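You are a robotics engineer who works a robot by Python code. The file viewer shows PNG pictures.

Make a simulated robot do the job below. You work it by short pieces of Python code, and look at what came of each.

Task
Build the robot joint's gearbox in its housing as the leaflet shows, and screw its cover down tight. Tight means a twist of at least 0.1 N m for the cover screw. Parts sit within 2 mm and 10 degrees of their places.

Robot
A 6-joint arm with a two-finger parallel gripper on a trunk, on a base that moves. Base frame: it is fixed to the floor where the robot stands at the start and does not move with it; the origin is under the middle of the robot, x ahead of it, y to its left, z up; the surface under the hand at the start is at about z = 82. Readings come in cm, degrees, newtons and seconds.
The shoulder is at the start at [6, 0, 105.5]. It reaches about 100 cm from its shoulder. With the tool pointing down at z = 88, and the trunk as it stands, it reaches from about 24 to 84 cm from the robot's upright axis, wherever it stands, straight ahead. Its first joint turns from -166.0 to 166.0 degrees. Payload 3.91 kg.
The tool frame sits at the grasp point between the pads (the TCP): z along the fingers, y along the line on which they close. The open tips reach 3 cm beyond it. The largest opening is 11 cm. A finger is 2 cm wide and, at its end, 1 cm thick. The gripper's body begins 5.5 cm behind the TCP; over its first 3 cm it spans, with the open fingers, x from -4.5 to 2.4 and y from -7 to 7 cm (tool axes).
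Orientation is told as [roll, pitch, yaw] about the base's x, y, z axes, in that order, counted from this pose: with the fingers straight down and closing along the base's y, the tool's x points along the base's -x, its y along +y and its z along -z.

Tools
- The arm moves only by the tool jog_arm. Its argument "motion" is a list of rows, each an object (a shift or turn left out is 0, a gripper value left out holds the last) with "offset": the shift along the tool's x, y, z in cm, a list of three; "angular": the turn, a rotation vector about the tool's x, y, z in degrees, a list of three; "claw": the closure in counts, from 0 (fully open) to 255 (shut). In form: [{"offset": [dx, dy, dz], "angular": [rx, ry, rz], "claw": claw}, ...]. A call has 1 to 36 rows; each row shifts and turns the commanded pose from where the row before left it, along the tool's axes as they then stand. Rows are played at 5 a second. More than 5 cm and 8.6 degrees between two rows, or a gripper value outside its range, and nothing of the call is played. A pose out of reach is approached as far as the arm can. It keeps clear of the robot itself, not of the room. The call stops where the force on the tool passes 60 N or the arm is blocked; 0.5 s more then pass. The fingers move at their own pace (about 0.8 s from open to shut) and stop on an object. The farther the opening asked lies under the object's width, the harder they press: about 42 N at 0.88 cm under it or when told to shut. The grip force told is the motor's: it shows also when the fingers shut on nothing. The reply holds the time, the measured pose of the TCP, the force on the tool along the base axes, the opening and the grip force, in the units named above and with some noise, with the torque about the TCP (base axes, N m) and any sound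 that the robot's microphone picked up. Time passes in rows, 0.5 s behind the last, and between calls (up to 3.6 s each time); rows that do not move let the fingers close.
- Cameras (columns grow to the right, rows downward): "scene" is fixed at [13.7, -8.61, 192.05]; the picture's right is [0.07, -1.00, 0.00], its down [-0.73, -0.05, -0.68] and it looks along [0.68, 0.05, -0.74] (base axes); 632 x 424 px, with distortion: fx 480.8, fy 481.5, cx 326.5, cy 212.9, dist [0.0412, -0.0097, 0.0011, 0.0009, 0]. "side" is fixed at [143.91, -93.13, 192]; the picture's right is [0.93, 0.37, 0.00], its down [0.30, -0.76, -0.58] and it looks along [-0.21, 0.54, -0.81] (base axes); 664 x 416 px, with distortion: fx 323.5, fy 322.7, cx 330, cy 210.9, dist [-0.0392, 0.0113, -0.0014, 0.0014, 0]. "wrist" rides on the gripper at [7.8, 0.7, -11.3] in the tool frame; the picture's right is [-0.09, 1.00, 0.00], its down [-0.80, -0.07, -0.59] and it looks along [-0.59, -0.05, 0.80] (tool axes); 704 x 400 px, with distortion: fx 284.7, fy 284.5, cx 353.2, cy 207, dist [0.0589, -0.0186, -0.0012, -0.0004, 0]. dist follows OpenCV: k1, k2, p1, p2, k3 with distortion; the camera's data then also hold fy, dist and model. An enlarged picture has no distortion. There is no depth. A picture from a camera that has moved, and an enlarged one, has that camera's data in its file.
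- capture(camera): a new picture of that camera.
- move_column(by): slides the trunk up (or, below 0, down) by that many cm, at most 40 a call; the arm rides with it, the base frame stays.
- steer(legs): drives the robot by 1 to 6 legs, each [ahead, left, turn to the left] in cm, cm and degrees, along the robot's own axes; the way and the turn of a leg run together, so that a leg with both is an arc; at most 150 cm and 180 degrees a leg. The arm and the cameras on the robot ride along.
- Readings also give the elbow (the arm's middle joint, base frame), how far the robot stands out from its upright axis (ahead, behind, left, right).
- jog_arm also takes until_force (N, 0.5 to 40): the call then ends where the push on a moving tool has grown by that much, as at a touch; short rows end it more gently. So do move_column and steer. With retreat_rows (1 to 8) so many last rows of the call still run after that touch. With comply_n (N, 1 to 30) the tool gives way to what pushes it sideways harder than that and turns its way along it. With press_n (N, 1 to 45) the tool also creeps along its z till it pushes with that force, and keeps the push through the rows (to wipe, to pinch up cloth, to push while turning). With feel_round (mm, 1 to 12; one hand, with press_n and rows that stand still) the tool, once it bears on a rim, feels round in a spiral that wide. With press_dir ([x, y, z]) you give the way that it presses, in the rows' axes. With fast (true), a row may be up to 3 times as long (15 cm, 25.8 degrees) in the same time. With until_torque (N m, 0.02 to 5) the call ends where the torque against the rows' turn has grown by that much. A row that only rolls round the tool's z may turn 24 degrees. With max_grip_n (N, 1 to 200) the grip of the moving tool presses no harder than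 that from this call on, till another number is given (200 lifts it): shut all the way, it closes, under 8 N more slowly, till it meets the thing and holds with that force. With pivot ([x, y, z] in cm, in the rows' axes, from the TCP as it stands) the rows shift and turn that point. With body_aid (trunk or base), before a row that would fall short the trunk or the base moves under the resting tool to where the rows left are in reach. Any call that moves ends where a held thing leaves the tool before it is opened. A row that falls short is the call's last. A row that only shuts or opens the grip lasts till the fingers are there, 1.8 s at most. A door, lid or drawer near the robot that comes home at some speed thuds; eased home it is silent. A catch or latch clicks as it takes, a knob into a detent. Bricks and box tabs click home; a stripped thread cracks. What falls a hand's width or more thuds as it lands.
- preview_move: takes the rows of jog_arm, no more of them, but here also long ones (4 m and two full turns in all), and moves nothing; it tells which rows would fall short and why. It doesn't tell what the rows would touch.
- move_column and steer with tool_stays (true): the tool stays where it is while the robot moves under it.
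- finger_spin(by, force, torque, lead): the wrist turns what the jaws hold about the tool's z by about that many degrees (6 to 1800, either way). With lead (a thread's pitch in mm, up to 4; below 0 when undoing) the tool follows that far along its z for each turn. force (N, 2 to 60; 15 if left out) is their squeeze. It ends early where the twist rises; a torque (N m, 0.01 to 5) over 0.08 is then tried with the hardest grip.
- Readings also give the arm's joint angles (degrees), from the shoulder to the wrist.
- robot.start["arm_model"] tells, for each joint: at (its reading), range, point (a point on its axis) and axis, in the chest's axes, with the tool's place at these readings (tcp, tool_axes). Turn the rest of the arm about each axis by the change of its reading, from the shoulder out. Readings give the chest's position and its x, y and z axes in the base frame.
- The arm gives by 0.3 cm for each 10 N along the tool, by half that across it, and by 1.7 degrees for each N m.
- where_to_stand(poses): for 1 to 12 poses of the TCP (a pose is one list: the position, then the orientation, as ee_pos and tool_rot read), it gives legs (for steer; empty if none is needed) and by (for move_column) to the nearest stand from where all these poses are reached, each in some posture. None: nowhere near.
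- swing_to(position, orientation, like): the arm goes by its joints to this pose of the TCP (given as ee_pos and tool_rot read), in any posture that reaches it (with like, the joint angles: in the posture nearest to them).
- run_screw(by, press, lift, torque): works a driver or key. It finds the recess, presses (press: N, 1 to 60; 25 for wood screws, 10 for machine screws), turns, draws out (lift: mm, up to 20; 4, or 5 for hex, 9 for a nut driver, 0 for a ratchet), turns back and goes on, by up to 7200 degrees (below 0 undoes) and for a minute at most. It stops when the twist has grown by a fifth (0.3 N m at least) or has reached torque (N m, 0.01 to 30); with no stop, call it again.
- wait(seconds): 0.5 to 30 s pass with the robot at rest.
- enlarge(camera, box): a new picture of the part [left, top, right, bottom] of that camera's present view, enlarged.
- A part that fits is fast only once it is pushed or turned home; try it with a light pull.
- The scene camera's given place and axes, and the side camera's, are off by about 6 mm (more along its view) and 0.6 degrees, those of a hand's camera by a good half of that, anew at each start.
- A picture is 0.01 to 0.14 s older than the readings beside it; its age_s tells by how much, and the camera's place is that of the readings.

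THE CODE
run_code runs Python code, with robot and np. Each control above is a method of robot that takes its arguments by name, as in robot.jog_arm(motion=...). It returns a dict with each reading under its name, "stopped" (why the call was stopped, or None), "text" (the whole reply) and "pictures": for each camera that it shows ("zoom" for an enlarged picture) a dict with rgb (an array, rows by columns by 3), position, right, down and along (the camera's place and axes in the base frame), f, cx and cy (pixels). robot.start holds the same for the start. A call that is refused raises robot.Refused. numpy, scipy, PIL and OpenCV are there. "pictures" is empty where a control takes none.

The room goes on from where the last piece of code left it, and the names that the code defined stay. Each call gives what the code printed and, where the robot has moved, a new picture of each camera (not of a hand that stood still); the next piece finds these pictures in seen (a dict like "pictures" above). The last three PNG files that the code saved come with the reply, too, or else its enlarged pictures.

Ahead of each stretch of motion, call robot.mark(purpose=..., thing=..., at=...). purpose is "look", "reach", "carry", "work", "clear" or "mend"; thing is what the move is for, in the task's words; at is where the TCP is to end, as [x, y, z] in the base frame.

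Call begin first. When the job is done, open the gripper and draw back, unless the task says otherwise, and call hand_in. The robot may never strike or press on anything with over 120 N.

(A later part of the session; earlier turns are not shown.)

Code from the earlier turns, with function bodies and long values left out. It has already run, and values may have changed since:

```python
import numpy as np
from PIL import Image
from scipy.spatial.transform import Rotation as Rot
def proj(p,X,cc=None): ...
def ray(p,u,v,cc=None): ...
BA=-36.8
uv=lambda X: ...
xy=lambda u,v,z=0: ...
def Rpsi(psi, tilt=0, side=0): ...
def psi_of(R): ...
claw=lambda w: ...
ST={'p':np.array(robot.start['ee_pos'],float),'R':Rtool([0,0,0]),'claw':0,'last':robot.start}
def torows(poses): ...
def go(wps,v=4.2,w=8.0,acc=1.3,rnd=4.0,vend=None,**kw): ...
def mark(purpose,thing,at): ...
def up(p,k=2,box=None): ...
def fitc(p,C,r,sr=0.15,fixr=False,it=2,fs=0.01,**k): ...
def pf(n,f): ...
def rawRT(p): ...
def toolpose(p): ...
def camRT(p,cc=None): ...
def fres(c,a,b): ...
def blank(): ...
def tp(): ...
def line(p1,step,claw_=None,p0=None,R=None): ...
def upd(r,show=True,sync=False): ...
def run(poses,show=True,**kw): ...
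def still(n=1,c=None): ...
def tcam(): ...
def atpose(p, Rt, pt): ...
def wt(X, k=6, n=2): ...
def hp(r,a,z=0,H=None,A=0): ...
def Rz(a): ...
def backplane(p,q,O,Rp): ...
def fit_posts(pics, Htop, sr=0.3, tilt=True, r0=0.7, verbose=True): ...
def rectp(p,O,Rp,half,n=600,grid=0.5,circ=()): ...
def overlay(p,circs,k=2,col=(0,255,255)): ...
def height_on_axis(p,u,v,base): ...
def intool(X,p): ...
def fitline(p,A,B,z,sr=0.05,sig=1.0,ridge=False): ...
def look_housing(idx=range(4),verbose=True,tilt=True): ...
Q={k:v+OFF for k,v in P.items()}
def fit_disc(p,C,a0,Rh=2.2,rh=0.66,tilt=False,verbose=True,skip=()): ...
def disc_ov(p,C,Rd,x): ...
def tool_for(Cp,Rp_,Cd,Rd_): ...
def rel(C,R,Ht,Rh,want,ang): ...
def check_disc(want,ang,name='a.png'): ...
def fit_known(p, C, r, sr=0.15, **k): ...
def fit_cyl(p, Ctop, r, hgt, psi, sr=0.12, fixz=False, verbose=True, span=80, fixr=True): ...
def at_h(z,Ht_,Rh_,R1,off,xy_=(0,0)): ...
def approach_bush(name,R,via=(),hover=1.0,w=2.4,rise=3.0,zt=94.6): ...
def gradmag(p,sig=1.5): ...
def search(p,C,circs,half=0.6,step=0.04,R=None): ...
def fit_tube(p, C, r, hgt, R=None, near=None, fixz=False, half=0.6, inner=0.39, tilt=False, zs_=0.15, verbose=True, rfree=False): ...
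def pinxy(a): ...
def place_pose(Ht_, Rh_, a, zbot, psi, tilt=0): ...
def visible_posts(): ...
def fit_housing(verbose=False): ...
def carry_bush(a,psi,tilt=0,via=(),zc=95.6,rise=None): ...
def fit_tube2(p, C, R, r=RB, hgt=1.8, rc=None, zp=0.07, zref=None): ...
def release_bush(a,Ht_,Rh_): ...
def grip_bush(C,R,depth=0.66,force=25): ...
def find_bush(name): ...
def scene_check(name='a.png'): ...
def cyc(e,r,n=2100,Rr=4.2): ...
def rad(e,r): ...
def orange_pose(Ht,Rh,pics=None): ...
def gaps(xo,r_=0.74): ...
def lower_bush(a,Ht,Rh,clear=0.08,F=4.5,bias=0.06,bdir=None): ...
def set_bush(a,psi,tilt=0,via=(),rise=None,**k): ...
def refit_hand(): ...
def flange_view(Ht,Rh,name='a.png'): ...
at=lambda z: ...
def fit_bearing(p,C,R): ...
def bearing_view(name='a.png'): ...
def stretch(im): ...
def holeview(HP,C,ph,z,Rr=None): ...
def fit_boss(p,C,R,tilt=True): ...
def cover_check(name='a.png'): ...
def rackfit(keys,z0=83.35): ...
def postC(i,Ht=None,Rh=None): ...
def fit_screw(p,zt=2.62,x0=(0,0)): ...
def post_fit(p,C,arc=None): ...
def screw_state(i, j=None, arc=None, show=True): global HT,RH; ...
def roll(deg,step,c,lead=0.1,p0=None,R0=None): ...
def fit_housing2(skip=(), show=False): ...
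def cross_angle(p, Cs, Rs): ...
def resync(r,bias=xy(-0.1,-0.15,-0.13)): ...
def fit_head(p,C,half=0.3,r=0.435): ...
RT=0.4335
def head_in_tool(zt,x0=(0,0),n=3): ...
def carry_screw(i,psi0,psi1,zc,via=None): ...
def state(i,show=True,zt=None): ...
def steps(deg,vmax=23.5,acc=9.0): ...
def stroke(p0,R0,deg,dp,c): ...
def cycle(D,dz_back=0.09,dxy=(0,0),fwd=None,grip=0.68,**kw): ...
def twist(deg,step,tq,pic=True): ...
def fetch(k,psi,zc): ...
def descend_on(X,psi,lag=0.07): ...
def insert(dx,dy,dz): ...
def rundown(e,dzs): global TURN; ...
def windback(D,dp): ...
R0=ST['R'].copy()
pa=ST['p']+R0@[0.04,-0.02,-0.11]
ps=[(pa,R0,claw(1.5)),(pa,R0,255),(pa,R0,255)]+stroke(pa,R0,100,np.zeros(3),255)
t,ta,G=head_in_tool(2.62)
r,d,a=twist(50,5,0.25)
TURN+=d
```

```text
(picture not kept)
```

```python
p0=ST['p'].copy();R0=ST['R'].copy();ps0=psi_of(R0)
mark('clear','cover screw',p0+[0,0,1.5])
run([(p0,R0,claw(1.8))],show=False)
Q['sc3']=xy(164.80,65.45,83.42)
RP=Rpsi(39,2.0);ph=Q['sc3']-RP@[0,0,3.75]
mark('reach','cover screw',Q['sc3']+[0,0,2.42])
d=ph-p0;d[2]=0
r=go([(np.r_[p0[:2],96.8],Rpsi(ps0+5),None),(np.r_[(p0+d*0.5)[:2],96.3],Rpsi(15,1),None),(ph+[0,0,2.5],RP,None),(ph,RP,None)],v=4.2,w=8.3,rnd=5)
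resync(r)
t,ta,G=head_in_tool(3.7,n=3);X=G['cp']+G['cR']@t;print(uv(X));up(G,2).save('a.png')
```

```text
t 608.3 uvz [164.904  65.417  86.91 ] psi 39.2 cmd-meas [-0.21 -0.05  0.26] [-0.19 -0.21 -0.21] F [-1.1, -0.3, 0.2] T [0.01, 0.03, 0.0] w 1.79 gf 0.0 J [-6.4, 84.1, 0.0, 9.4, 0.1, 84.5, 3.2]
head in tool [-0.095  0.081  3.401] at assumed depth [-0.26   0.068  3.708] n 66 r 0.4426
[164.903  65.466  83.384]
at 608 s; pictures: scene, wrist, side, a.png
```

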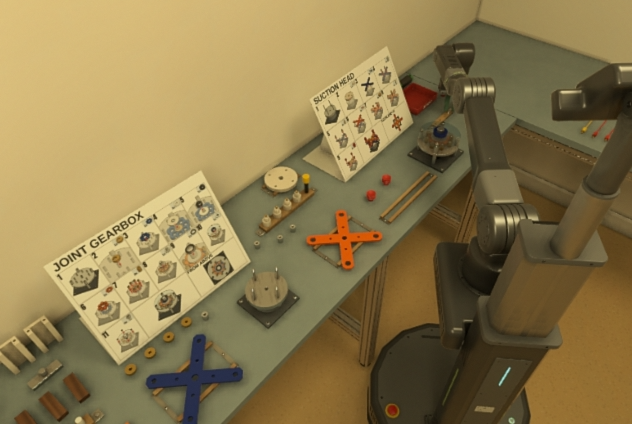

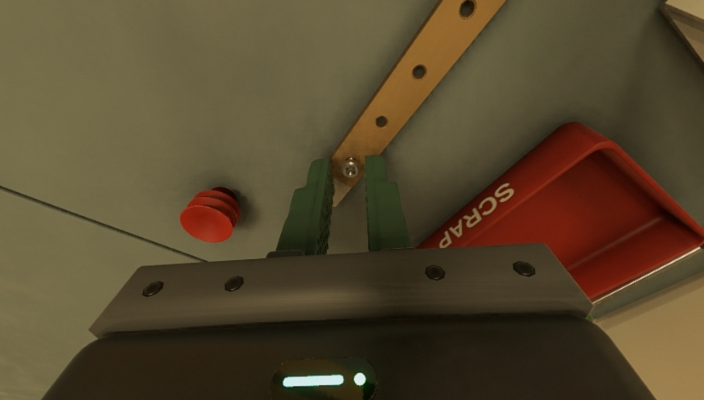

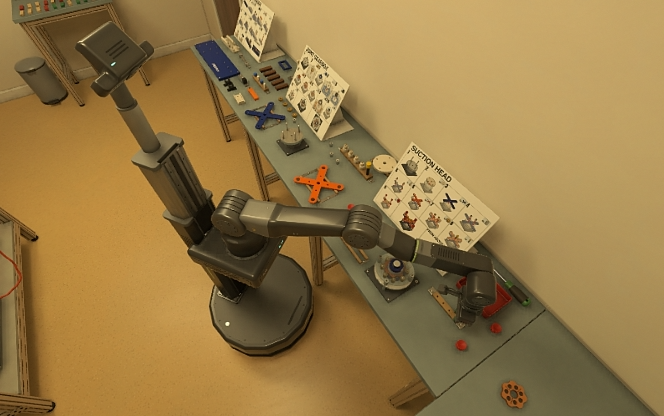

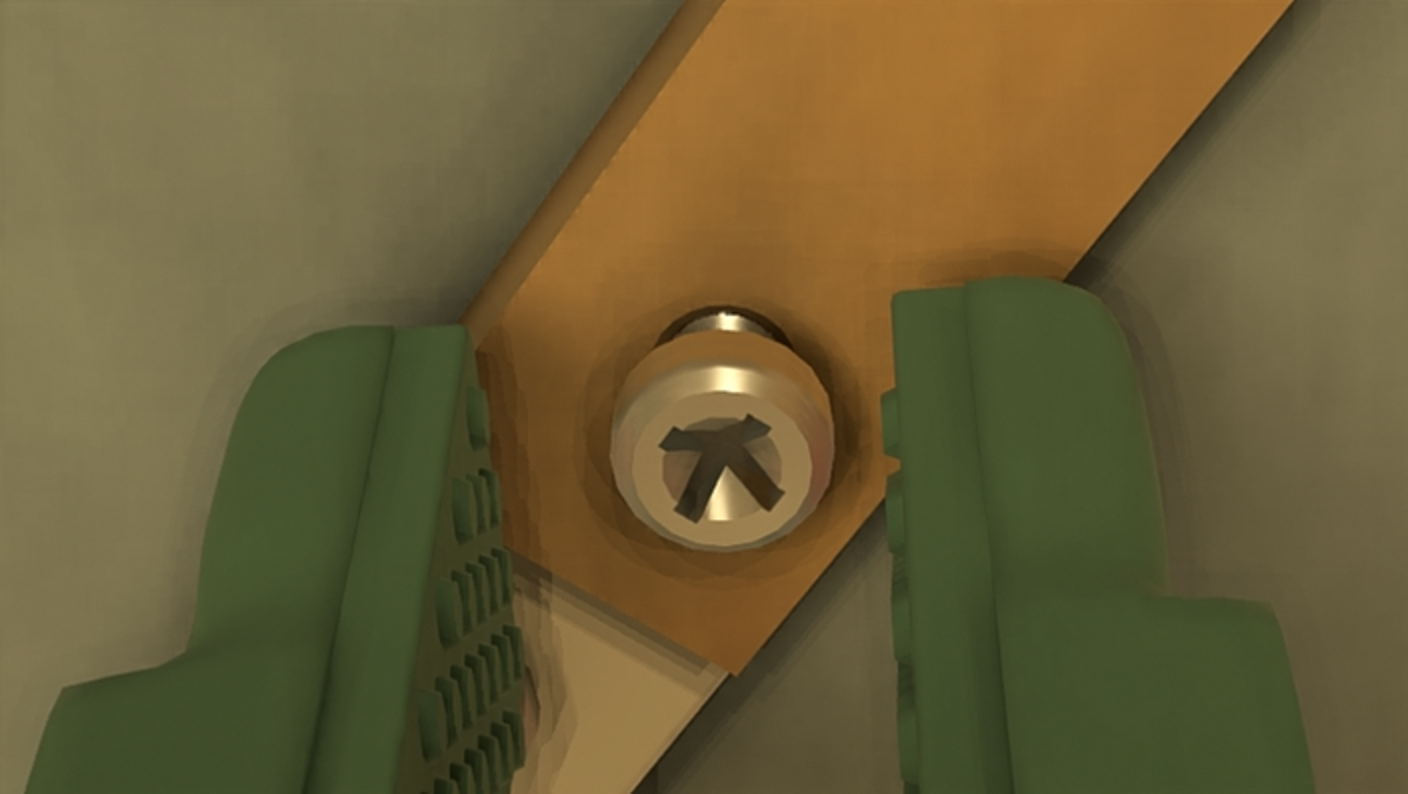

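```python
R0=ST['R'].copy();pg=ST['p']+R0@(t-[0.0,-0.012,2.42])
L=line(pg,0.35);ws=np.linspace(1.7,1.55,len(L))
r=run([(p,R0,claw(w)) for (p,R,c),w in zip(L,ws)],until_force=5)
t,ta,G=head_in_tool(2.42);up(G,2).save('a.png')
```

```text
t 609.5 uvz [164.914  65.587  86.06 ] psi 39.1 cmd-meas [-0.07 -0.17 -0.26] [ 0.11 -0.2  -0.2 ] F [0.2, -0.1, -0.2] T [0.01, 0.04, -0.01] w 1.57 gf 0.0 J [-6.5, 85.3, 0.0, 8.1, 0.0, 84.8, 3.3]
head in tool [-0.002 -0.012  2.492] at assumed depth [ 0.04  -0.008  2.419] n 65 r 0.4312
at 610 s; pictures: scene, wrist, side, a.png
```

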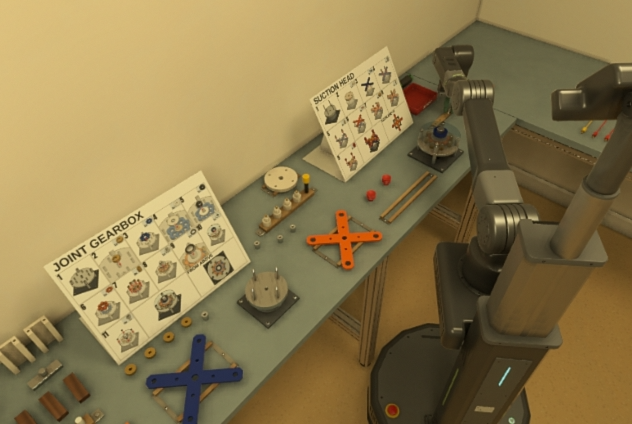

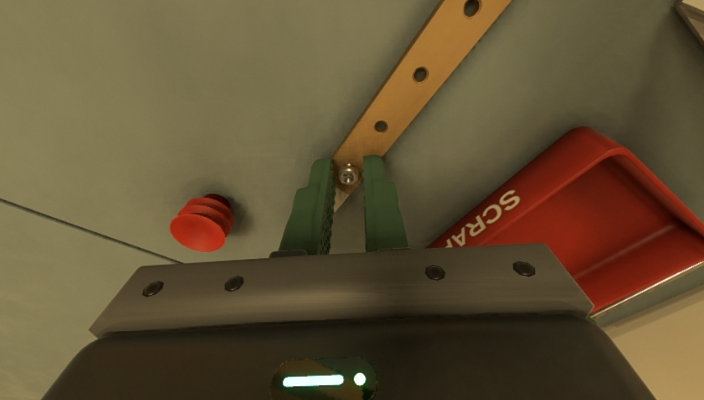

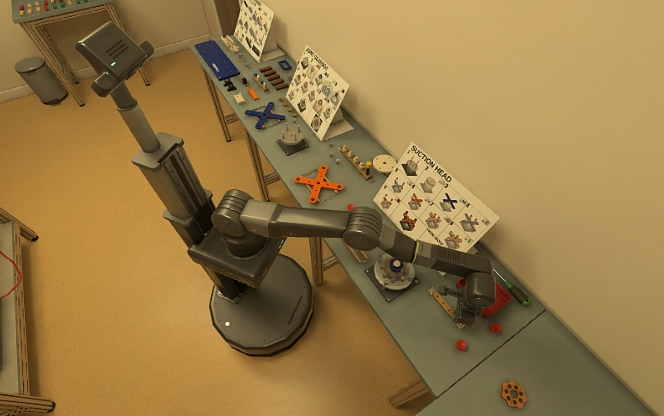

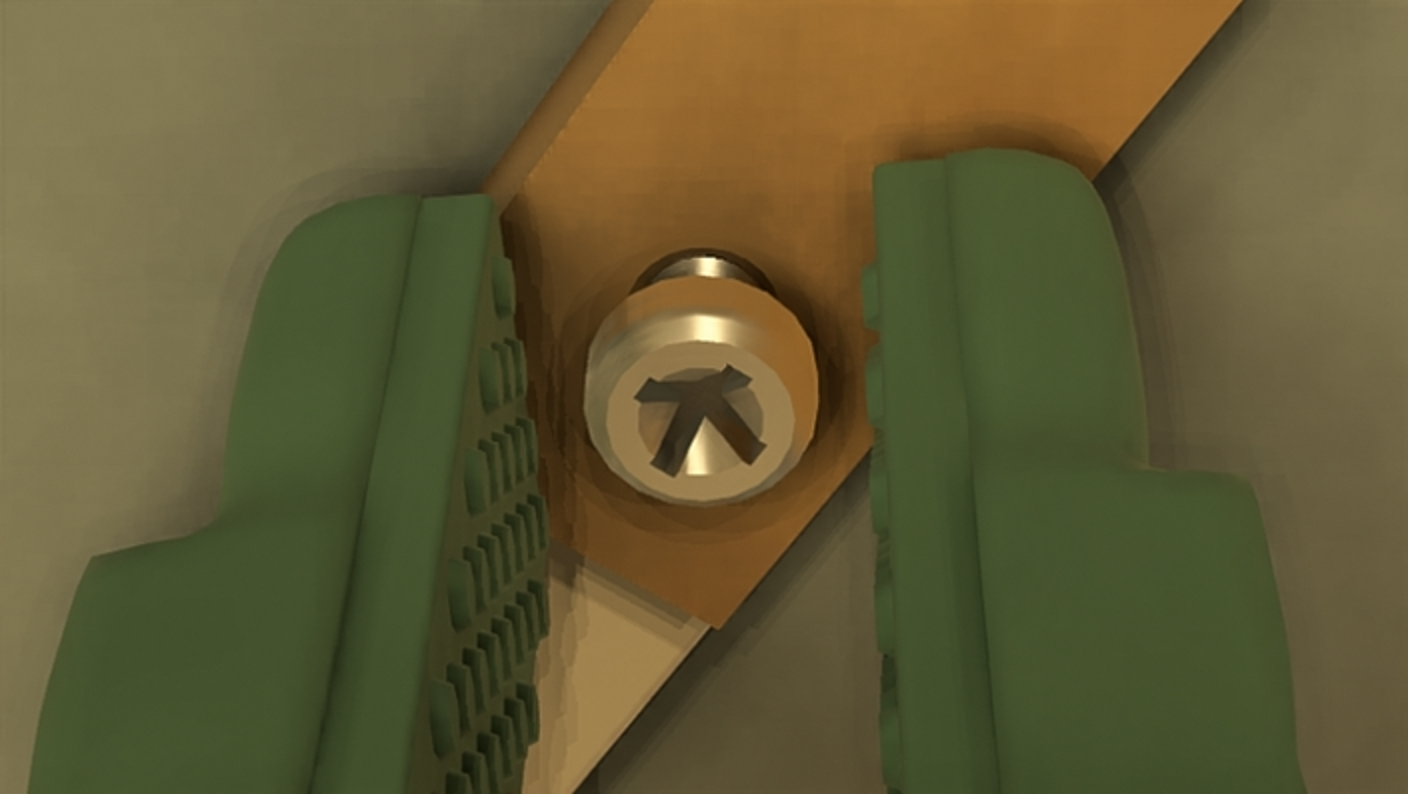

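```python
HT=xy(141.26,56.60,90.25);RH=Rot.from_rotvec(np.radians([0,0.1,-0.45])).as_matrix()@Rz(BA)
R0=ST['R'];pg=ST['p']+R0@[0,0,0.04]
r=run([(pg,R0,claw(1.45)),(pg,R0,255),(pg,R0,255)],max_grip_n=20)
t,ta,G=head_in_tool(2.45)
if 0.85<r['width']<1.15:
    r=carry_screw(3,39,204,96.8)
    Ht,Rh=fit_housing2(show=True)
    t,ta,G=head_in_tool(2.45);print('post in tool',intool(postC(3,Ht,Rh),G));Cs,Rs=fit_screw(G,2.45);up(G,2).save('a.png')
```

```text
t 611.7 uvz [164.79   65.569  86.04 ] psi 39.1 cmd-meas [ 0.05 -0.15 -0.28] [ 0.2   0.01 -0.19] F [1.5, -1.5, 0.7] T [-0.02, -0.04, 0.01] w 0.99 gf 18.5 J [-6.6, 85.1, 0.0, 8.8, -0.1, 84.2, 3.5]
['mean force: [1.43, -0.39, -0.03]']
head in tool [-0.001 -0.014  2.421] at assumed depth [-0.018 -0.016  2.451] n 52 r 0.4344
t 617.4 uvz [143.506  51.033  95.62 ] psi -155.8 cmd-meas [ 0.08 -0.18 -0.22] [ 0.29 -0.07 -0.2 ] F [0.1, -0.4, -0.4] T [0.0, -0.03, -0.01] w 0.99 gf 18.3 J [-10.5, 43.0, 0.0, 80.7, -0.3, 56.4, -157.5]
0 [147.218  58.932  90.24 ] r 0.695 n 49 rms 0.0025
1 [139.159  62.269  90.247] r 0.695 n 41 rms 0.0021
2 [135.847  54.207  90.26 ] r 0.694 n 53 rms 0.0028
3 [143.895  50.872  90.253] r 0.694 n 56 rms 0.0020
housing [141.473  56.586  90.157] rot [ 0.084 -0.07   0.006] {0: 49, 1: 41, 2: 53, 3: 56} med 0.0014
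head in tool [ 0.015 -0.013  2.411] at assumed depth [-0.007 -0.015  2.45 ] n 65 r 0.4347
post in tool [0.238 0.101 5.256]
screw in tool xy [-0.007 -0.015] tilt [0.179 0.767] r 0.43623574447980074 med 0.0011
at 617 s; pictures: scene, wrist, side, a.png
```

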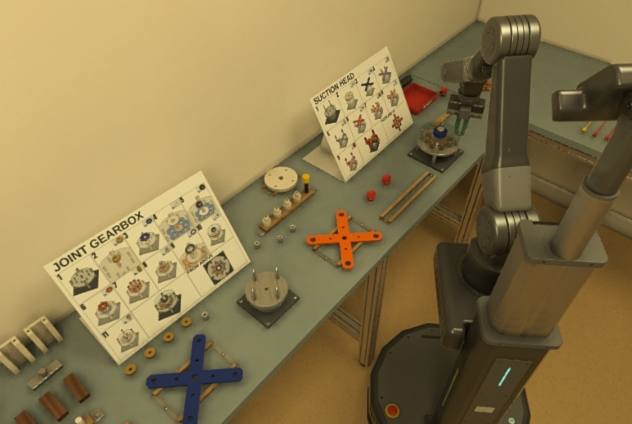

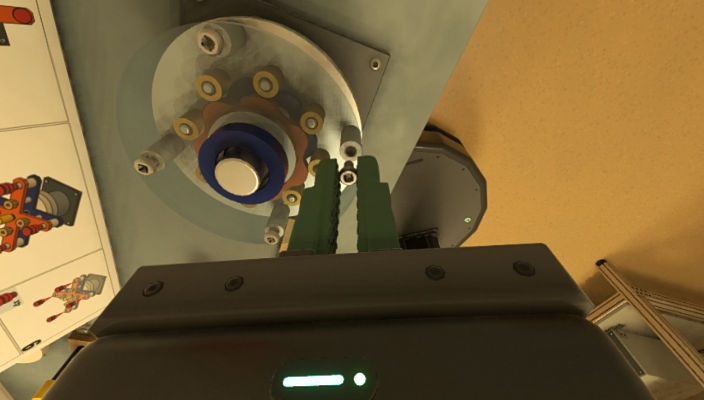

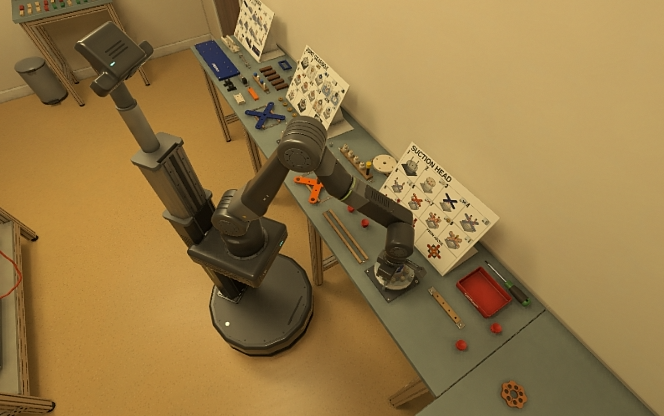

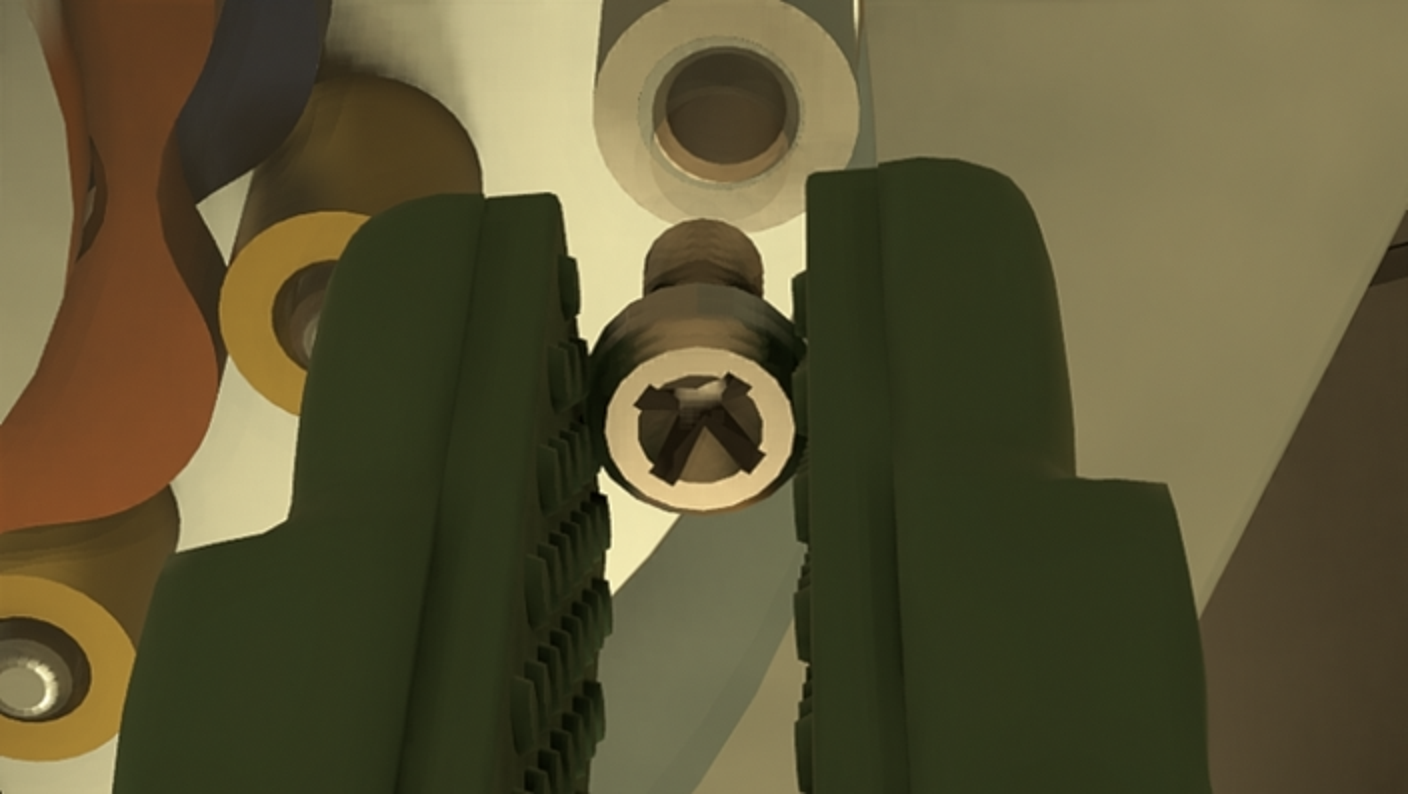

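```python
HT,RH=Ht,Rh
r=insert(0.21,0.10,1.336)
t,h,G=state(3,zt=2.43)
```

```text
t 619.6 uvz [143.63   50.951  94.3  ] psi -156.0 cmd-meas [ 0.19 -0.1   0.  ] [ 0.29 -0.07 -0.  ] F [-0.5, -2.6, 0.5] T [-0.07, 0.03, -0.04] w 1.0 gf 18.9 J [-10.4, 44.2, 0.0, 81.0, -0.4, 54.9, -157.4]
["stopped in row 8: the force on the tool changed by as much as was asked; the commanded pose now lies on the row's line, as far along as the tool got"]
went [0.21 0.1  1.1 ]
housing [141.535  56.63   90.406] rot [ 0.156 -0.07  -0.144] {0: 49, 1: 45, 2: 53} med 0.0010
post in tool [ 0.087 -0.011  3.913] n 103 head [ 0.088 -0.006  2.42 ] head above post 1.49 tips above cover 0.31 cross 22.1
at 620 s; pictures: scene, wrist, side, a.png
```

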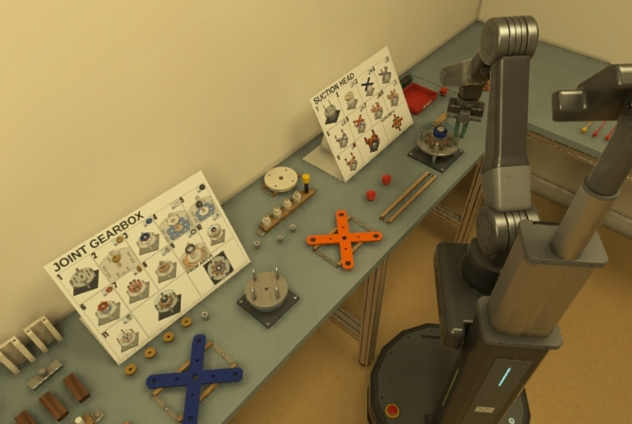

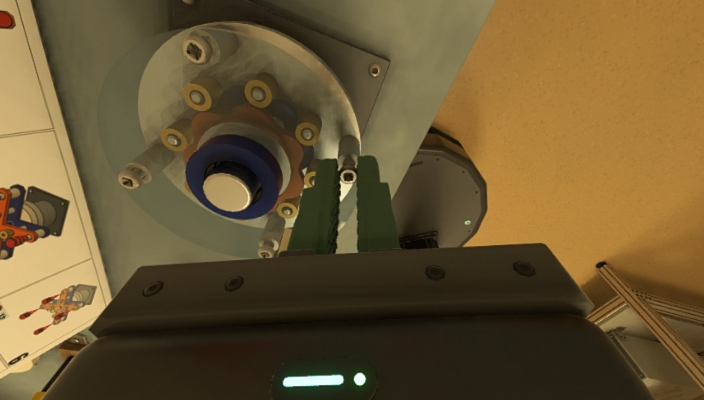

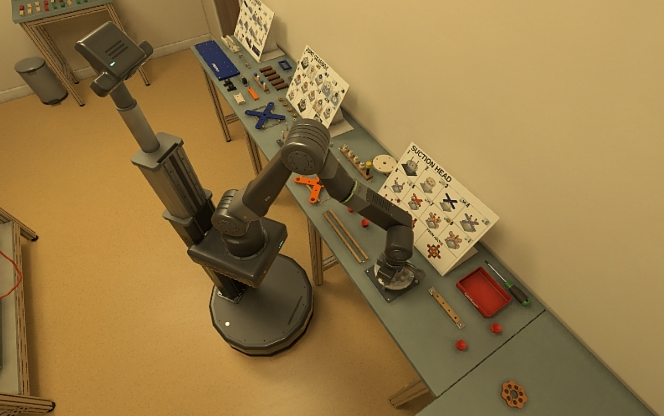

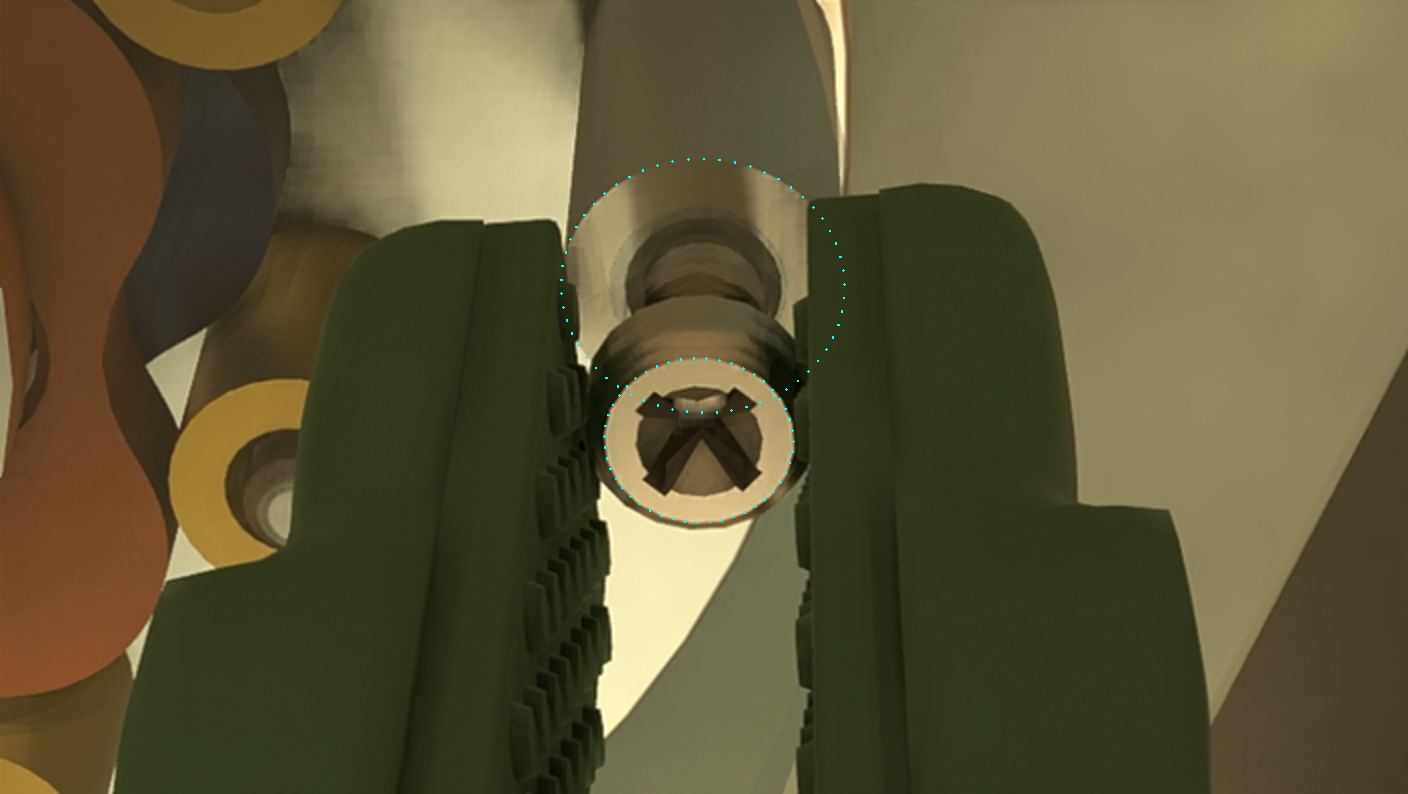

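```python
r=rundown((0.075,0),[0.08,0.09,0.09,0.08]);print(TURN)
if not r['stopped'] and TURN>1600:
    r=windback(320,[0,0,0.0])
    t,h,G=state(3,zt=2.62)
```

```text
t 623.2 uvz [143.75   50.791  94.37 ] psi -117.3 cmd-meas [ 0.12 -0.01 -0.16] [-0.23 -0.22 -0.1 ] F [-4.0, 2.5, 0.2] T [0.07, 0.09, 0.04] w 1.0 gf 17.8 J [-10.0, 44.4, 0.0, 80.8, 0.4, 54.9, 163.2]
t 631.8 uvz [143.688  50.807  94.26 ] psi -117.4 cmd-meas [ 0.19  0.04 -0.06] [-0.18 -0.31  0.  ] F [-0.8, 0.4, -0.2] T [0.02, -0.02, 0.0] w 0.98 gf 23.1 J [-10.1, 44.4, 0.0, 80.7, 0.3, 55.0, 163.3]
t 640.0 uvz [143.654  50.769  94.28 ] psi -117.5 cmd-meas [ 0.22  0.08 -0.08] [-0.05 -0.13  0.1 ] F [-2.5, 0.3, 0.0] T [0.05, 0.07, 0.04] w 0.98 gf 23.7 J [-10.2, 44.4, 0.0, 80.8, 0.0, 54.8, 163.6]
t 648.0 uvz [143.696  51.013  94.33 ] psi -117.3 cmd-meas [ 0.17 -0.17 -0.13] [-0.36  0.05 -0.1 ] F [3.0, 2.4, 0.4] T [0.08, -0.07, 0.01] w 0.9 gf 24.3 J [-10.1, 44.2, 0.0, 80.8, 0.4, 54.8, 163.3]
t 656.0 uvz [143.692  50.985  94.29 ] psi -117.5 cmd-meas [ 0.18 -0.13 -0.1 ] [-0.09 -0.27  0.1 ] F [0.7, 1.4, -0.2] T [0.07, -0.01, -0.03] w 0.95 gf 13.8 J [-10.1, 44.4, 0.0, 80.6, 0.2, 55.1, 163.6]
1633.4
t 660.0 uvz [143.864  50.789  94.37 ] psi -157.1 cmd-meas [ 0.    0.07 -0.18] [-0.27  0.17 -0.3 ] F [0.2, 0.3, -0.6] T [0.02, -0.03, -0.03] w 1.52 gf 0.0 J [-10.1, 44.2, 0.0, 80.9, 0.1, 54.5, -156.9]
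housing [141.348  56.634  90.323] rot [-0.023  0.135  0.678] {0: 49, 1: 46, 2: 37} med 0.0011
post in tool [-0.04  -0.1    3.858] n 120 head [-0.042 -0.102  2.83 ] head above post 1.03 tips above cover 0.26 cross 15.5
at 660 s; pictures: scene, wrist, side, a.png
```

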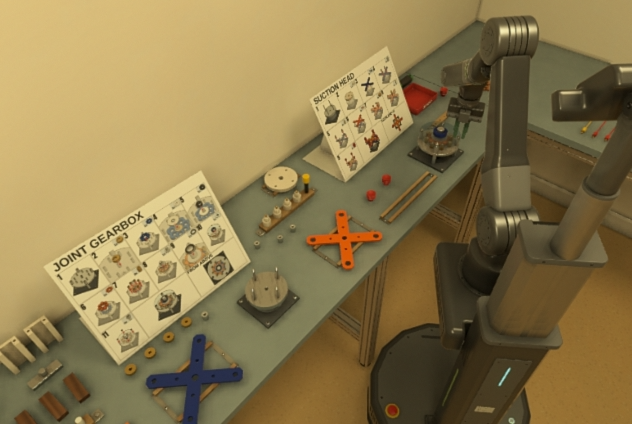

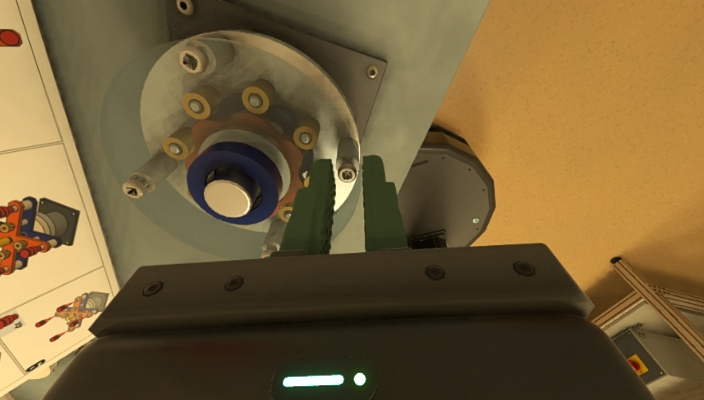

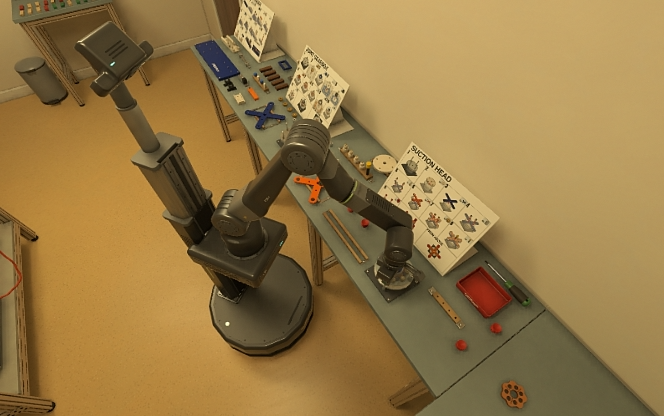

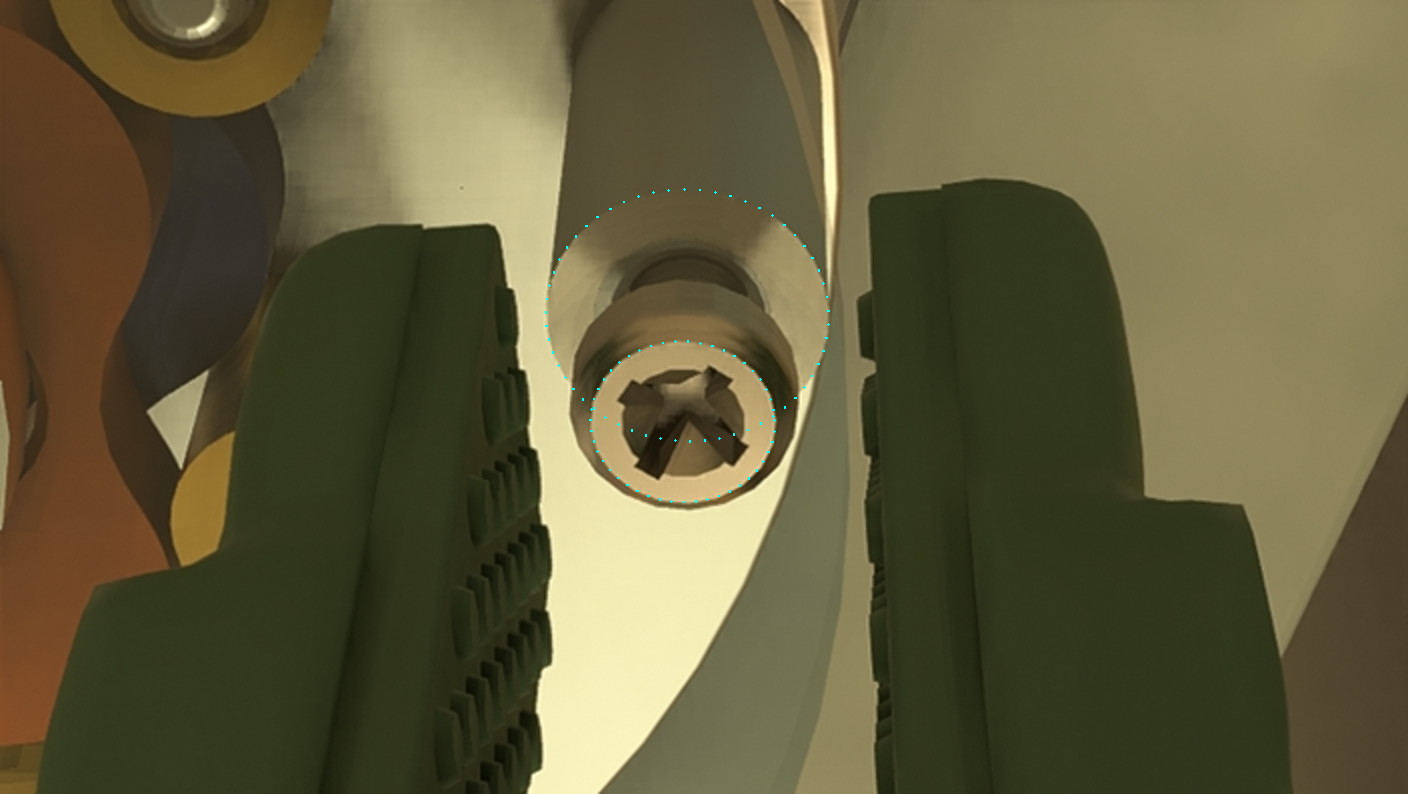

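```python
R0=ST['R'].copy();pa=ST['p']+R0@[-0.03,-0.08,0.19]
ps=[(pa,R0,claw(1.55)),(pa,R0,claw(1.55)),(pa,R0,255),(pa,R0,255)]+stroke(pa,R0,110,np.zeros(3),255)
r=run(ps);TURN+=110
t,ta,G=head_in_tool(2.62);a=cross_angle(G,G['cp']+G['cR']@ta,None);print('cross %.1f'%a,'cross in hand %.1f'%((a+psi_of(ST['R']))%90))
if abs(r['ft_force'][2])<3 and r['width']>0.9:
    r,d,a=twist(150,7,0.15);TURN+=d;print(TURN)
else: up(G,2).save('a.png')
```

```text
t 663.0 uvz [143.844  50.849  94.11 ] psi 92.7 cmd-meas [-0.03  0.07 -0.11] [ 0.08 -0.06 -0.1 ] F [-0.7, -0.2, 0.6] T [-0.01, -0.07, 0.01] w 0.93 gf 41.9 J [-10.3, 44.5, 0.0, 80.9, -0.2, 54.6, -46.3]
head in tool [-0.011 -0.01   2.65 ] at assumed depth [ 0.006 -0.009  2.62 ] n 57 r 0.4326
cross 36.0 cross in hand 38.6
t 671.0 uvz [143.832  50.865  94.12 ] psi -57.0 cmd-meas [-0.02  0.06 -0.12] [ 0.   0.  -0.4] F [-0.3, -0.6, -0.2] T [-0.02, -0.03, -0.02] w 0.93 gf 42.1 J [-10.2, 44.5, 0.0, 80.9, 0.0, 54.5, 103.3]
head in tool [-0.032 -0.008  2.693] at assumed depth [ 0.009 -0.005  2.62 ] n 60 r 0.4312
hand turned 149.6 cross 58.2 cross in hand 1.2
1893.0
at 671 s; pictures: scene, wrist, side, a.png
```

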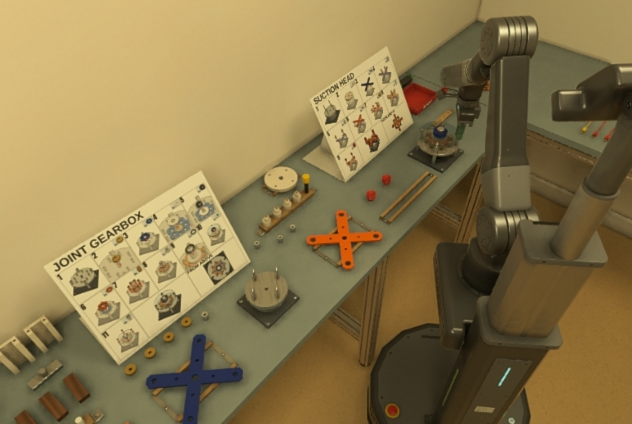

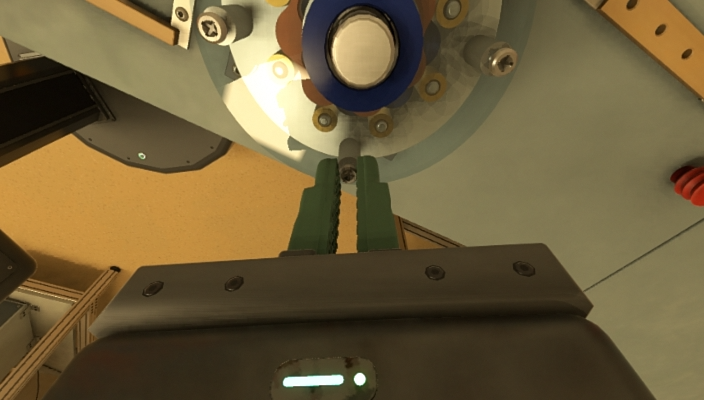

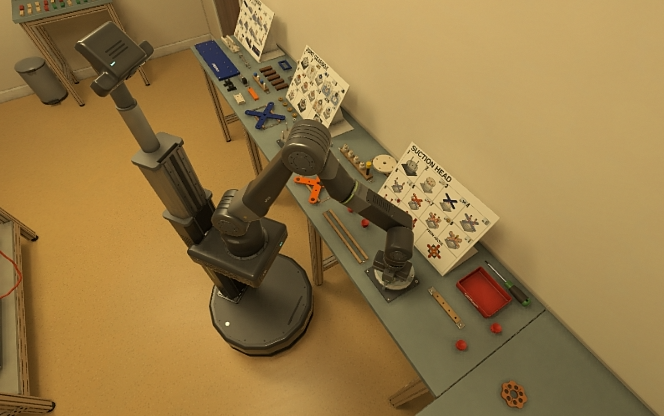

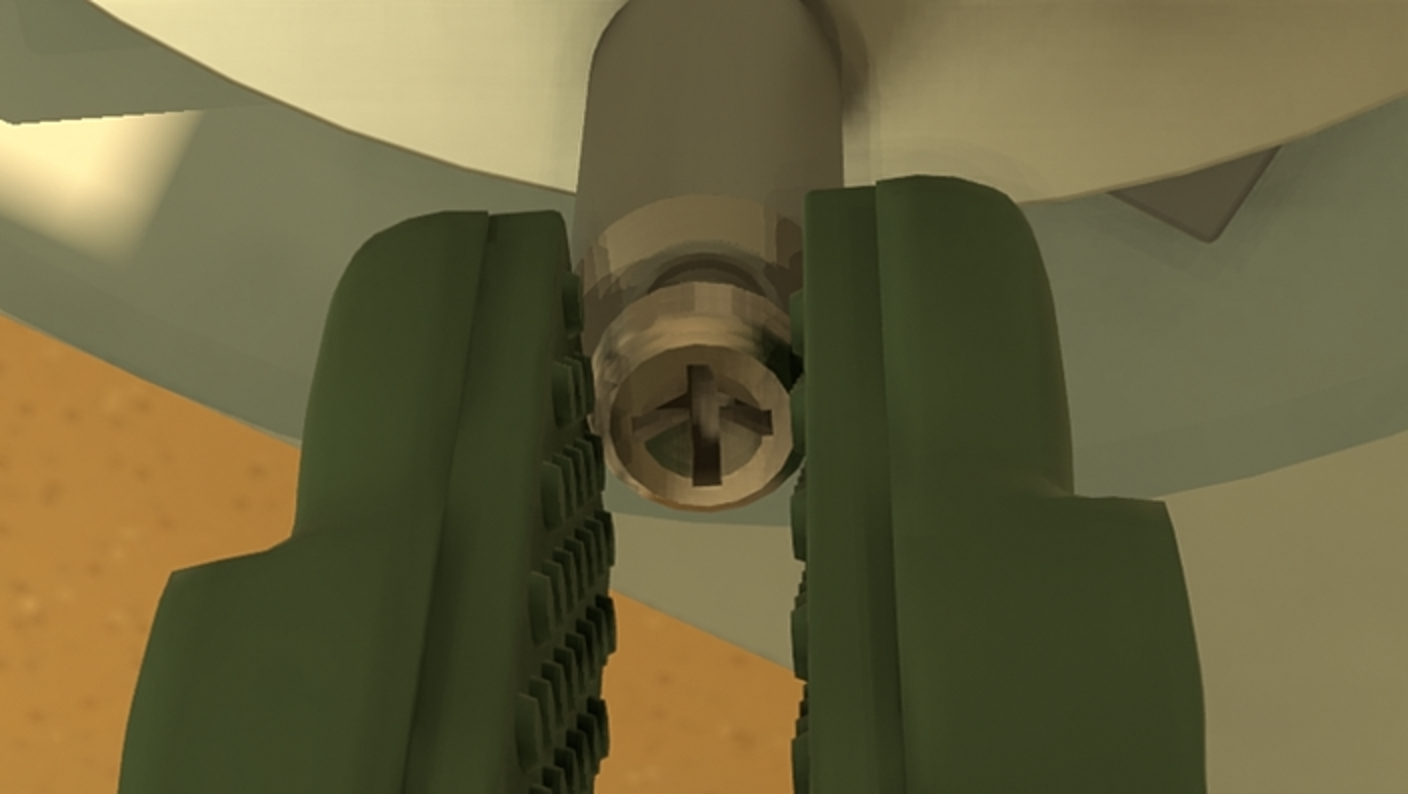

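```python
resync(r,xy(-0.05,-0.05,-0.1))
Ht,Rh=fit_housing2(skip=[3],show=True)
def head_height(i,Ht,Rh,n=4):
    C=postC(i,Ht,Rh);p=wt(C+[0,0,0.5],6,n);cam=p['position'];a=np.degrees(np.arctan2(*(cam-C)[[1,0]]))-BA
    c0,n0=post_fit(p,C,arc=(a-(45 if i==3 else 75),a+(45 if i==3 else 75)))
    f=fitc(p,C+Rh@[0,0,1.0],RT,0.03,it=3,fs=0.003);q=proj(p,f['C'])[0];t_,d=ray(p,q[0],q[1])
    s=np.linalg.lstsq(np.c_[d,-Rh[:,2]],c0-t_,rcond=None)[0];miss=np.linalg.norm(t_+d*s[0]-c0-Rh[:,2]*s[1])
    print(i,'head above post %.3f'%s[1],'miss %.3f'%miss,'n',n0,f['n'],'r %.4f'%f['r'],'cross %.1f'%cross_angle(p,f['C'],None))
    im=overlay(p,[(c0,0.699,Rh),(f['C'],f['r'],Rh)],2);u,v=proj(p,C+[0,0,0.5])[0]*2
    return np.array(im.crop((int(u)-230,int(v)-230,int(u)+230,int(v)+230)))
Image.fromarray(np.hstack([head_height(i,Ht,Rh) for i in (0,2,3)])).save('a.png')
z=robot.enlarge(camera='side',box=[450,245,560,335])['pictures']['zoom'];Image.fromarray(z['rgb']).resize((1100,900),Image.LANCZOS).save('b.png');print(z['rgb'].shape)
```

```text
0 [147.314  58.879  90.162] r 0.709 n 46 rms 0.0021
2 [135.653  54.167  90.152] r 0.708 n 49 rms 0.0026
housing [141.464  56.543  90.368] rot [ 0.007 -0.144 -0.487] {0: 46, 2: 49} med 0.0009
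0 head above post 0.988 miss 0.001 n 120 66 r 0.4324 cross 65.6
2 head above post 0.989 miss 0.001 n 107 72 r 0.4330 cross 10.7
3 head above post 0.988 miss 0.002 n 106 62 r 0.4322 cross 58.6
(415, 664, 3)
at 671 s; pictures: a.png, b.png
```

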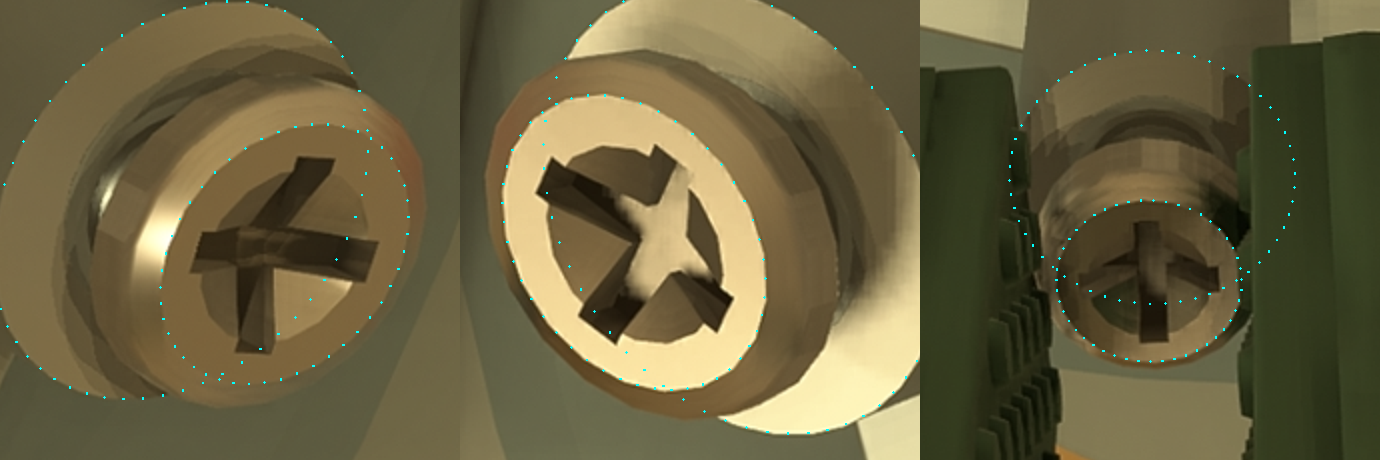

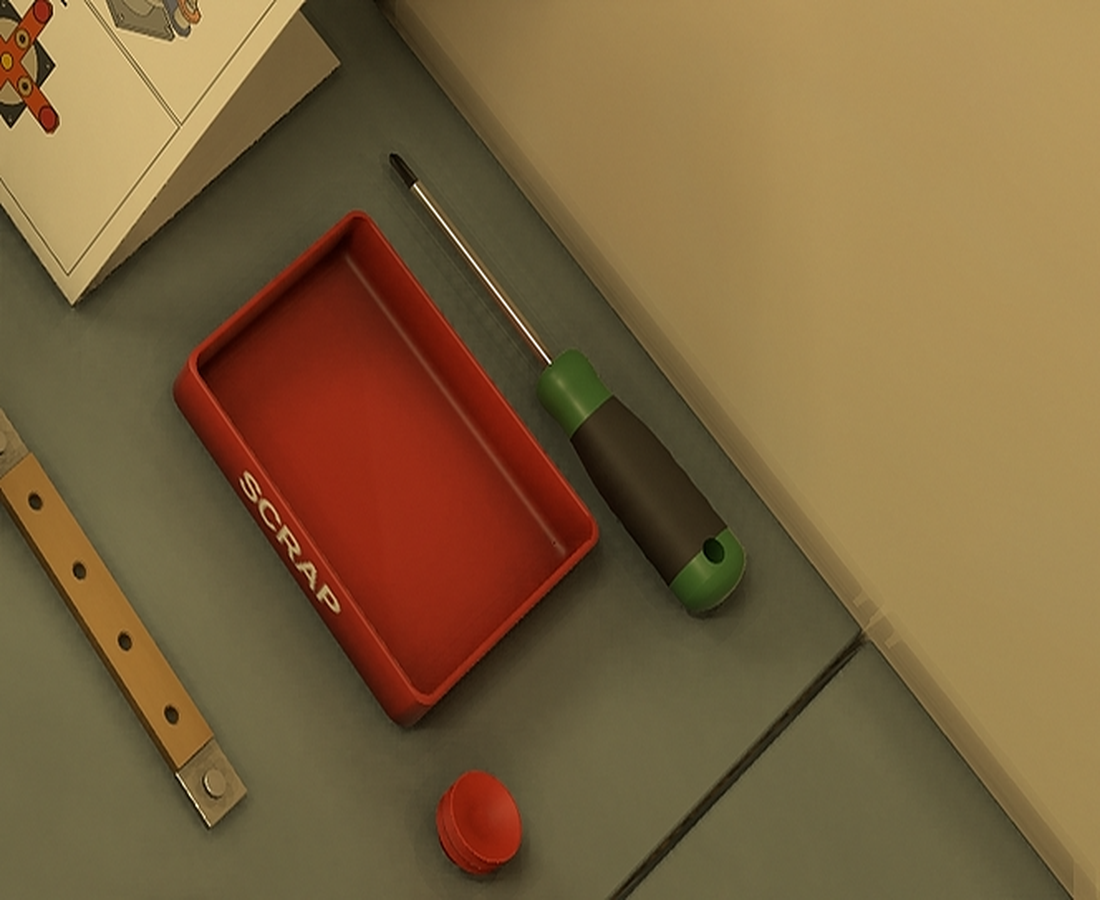

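```python
r,d,a=twist(48,4,0.13);TURN+=d;print(TURN)
```

```text
t 674.2 uvz [143.852  50.905  94.1  ] psi -105.4 cmd-meas [-0.07 -0.09 -0.08] [0.16 0.12 0.1 ] F [2.0, -1.7, -0.1] T [-0.04, -0.07, 0.06] w 0.94 gf 42.2 J [-10.3, 44.5, 0.0, 81.0, -0.2, 54.5, 151.8]
head in tool [-0.039 -0.007  2.635] at assumed depth [-0.03  -0.006  2.62 ] n 67 r 0.4330
hand turned 48.5 cross 64.2 cross in hand 48.4
1941.5
at 674 s; pictures: scene, wrist, side, a.png
```

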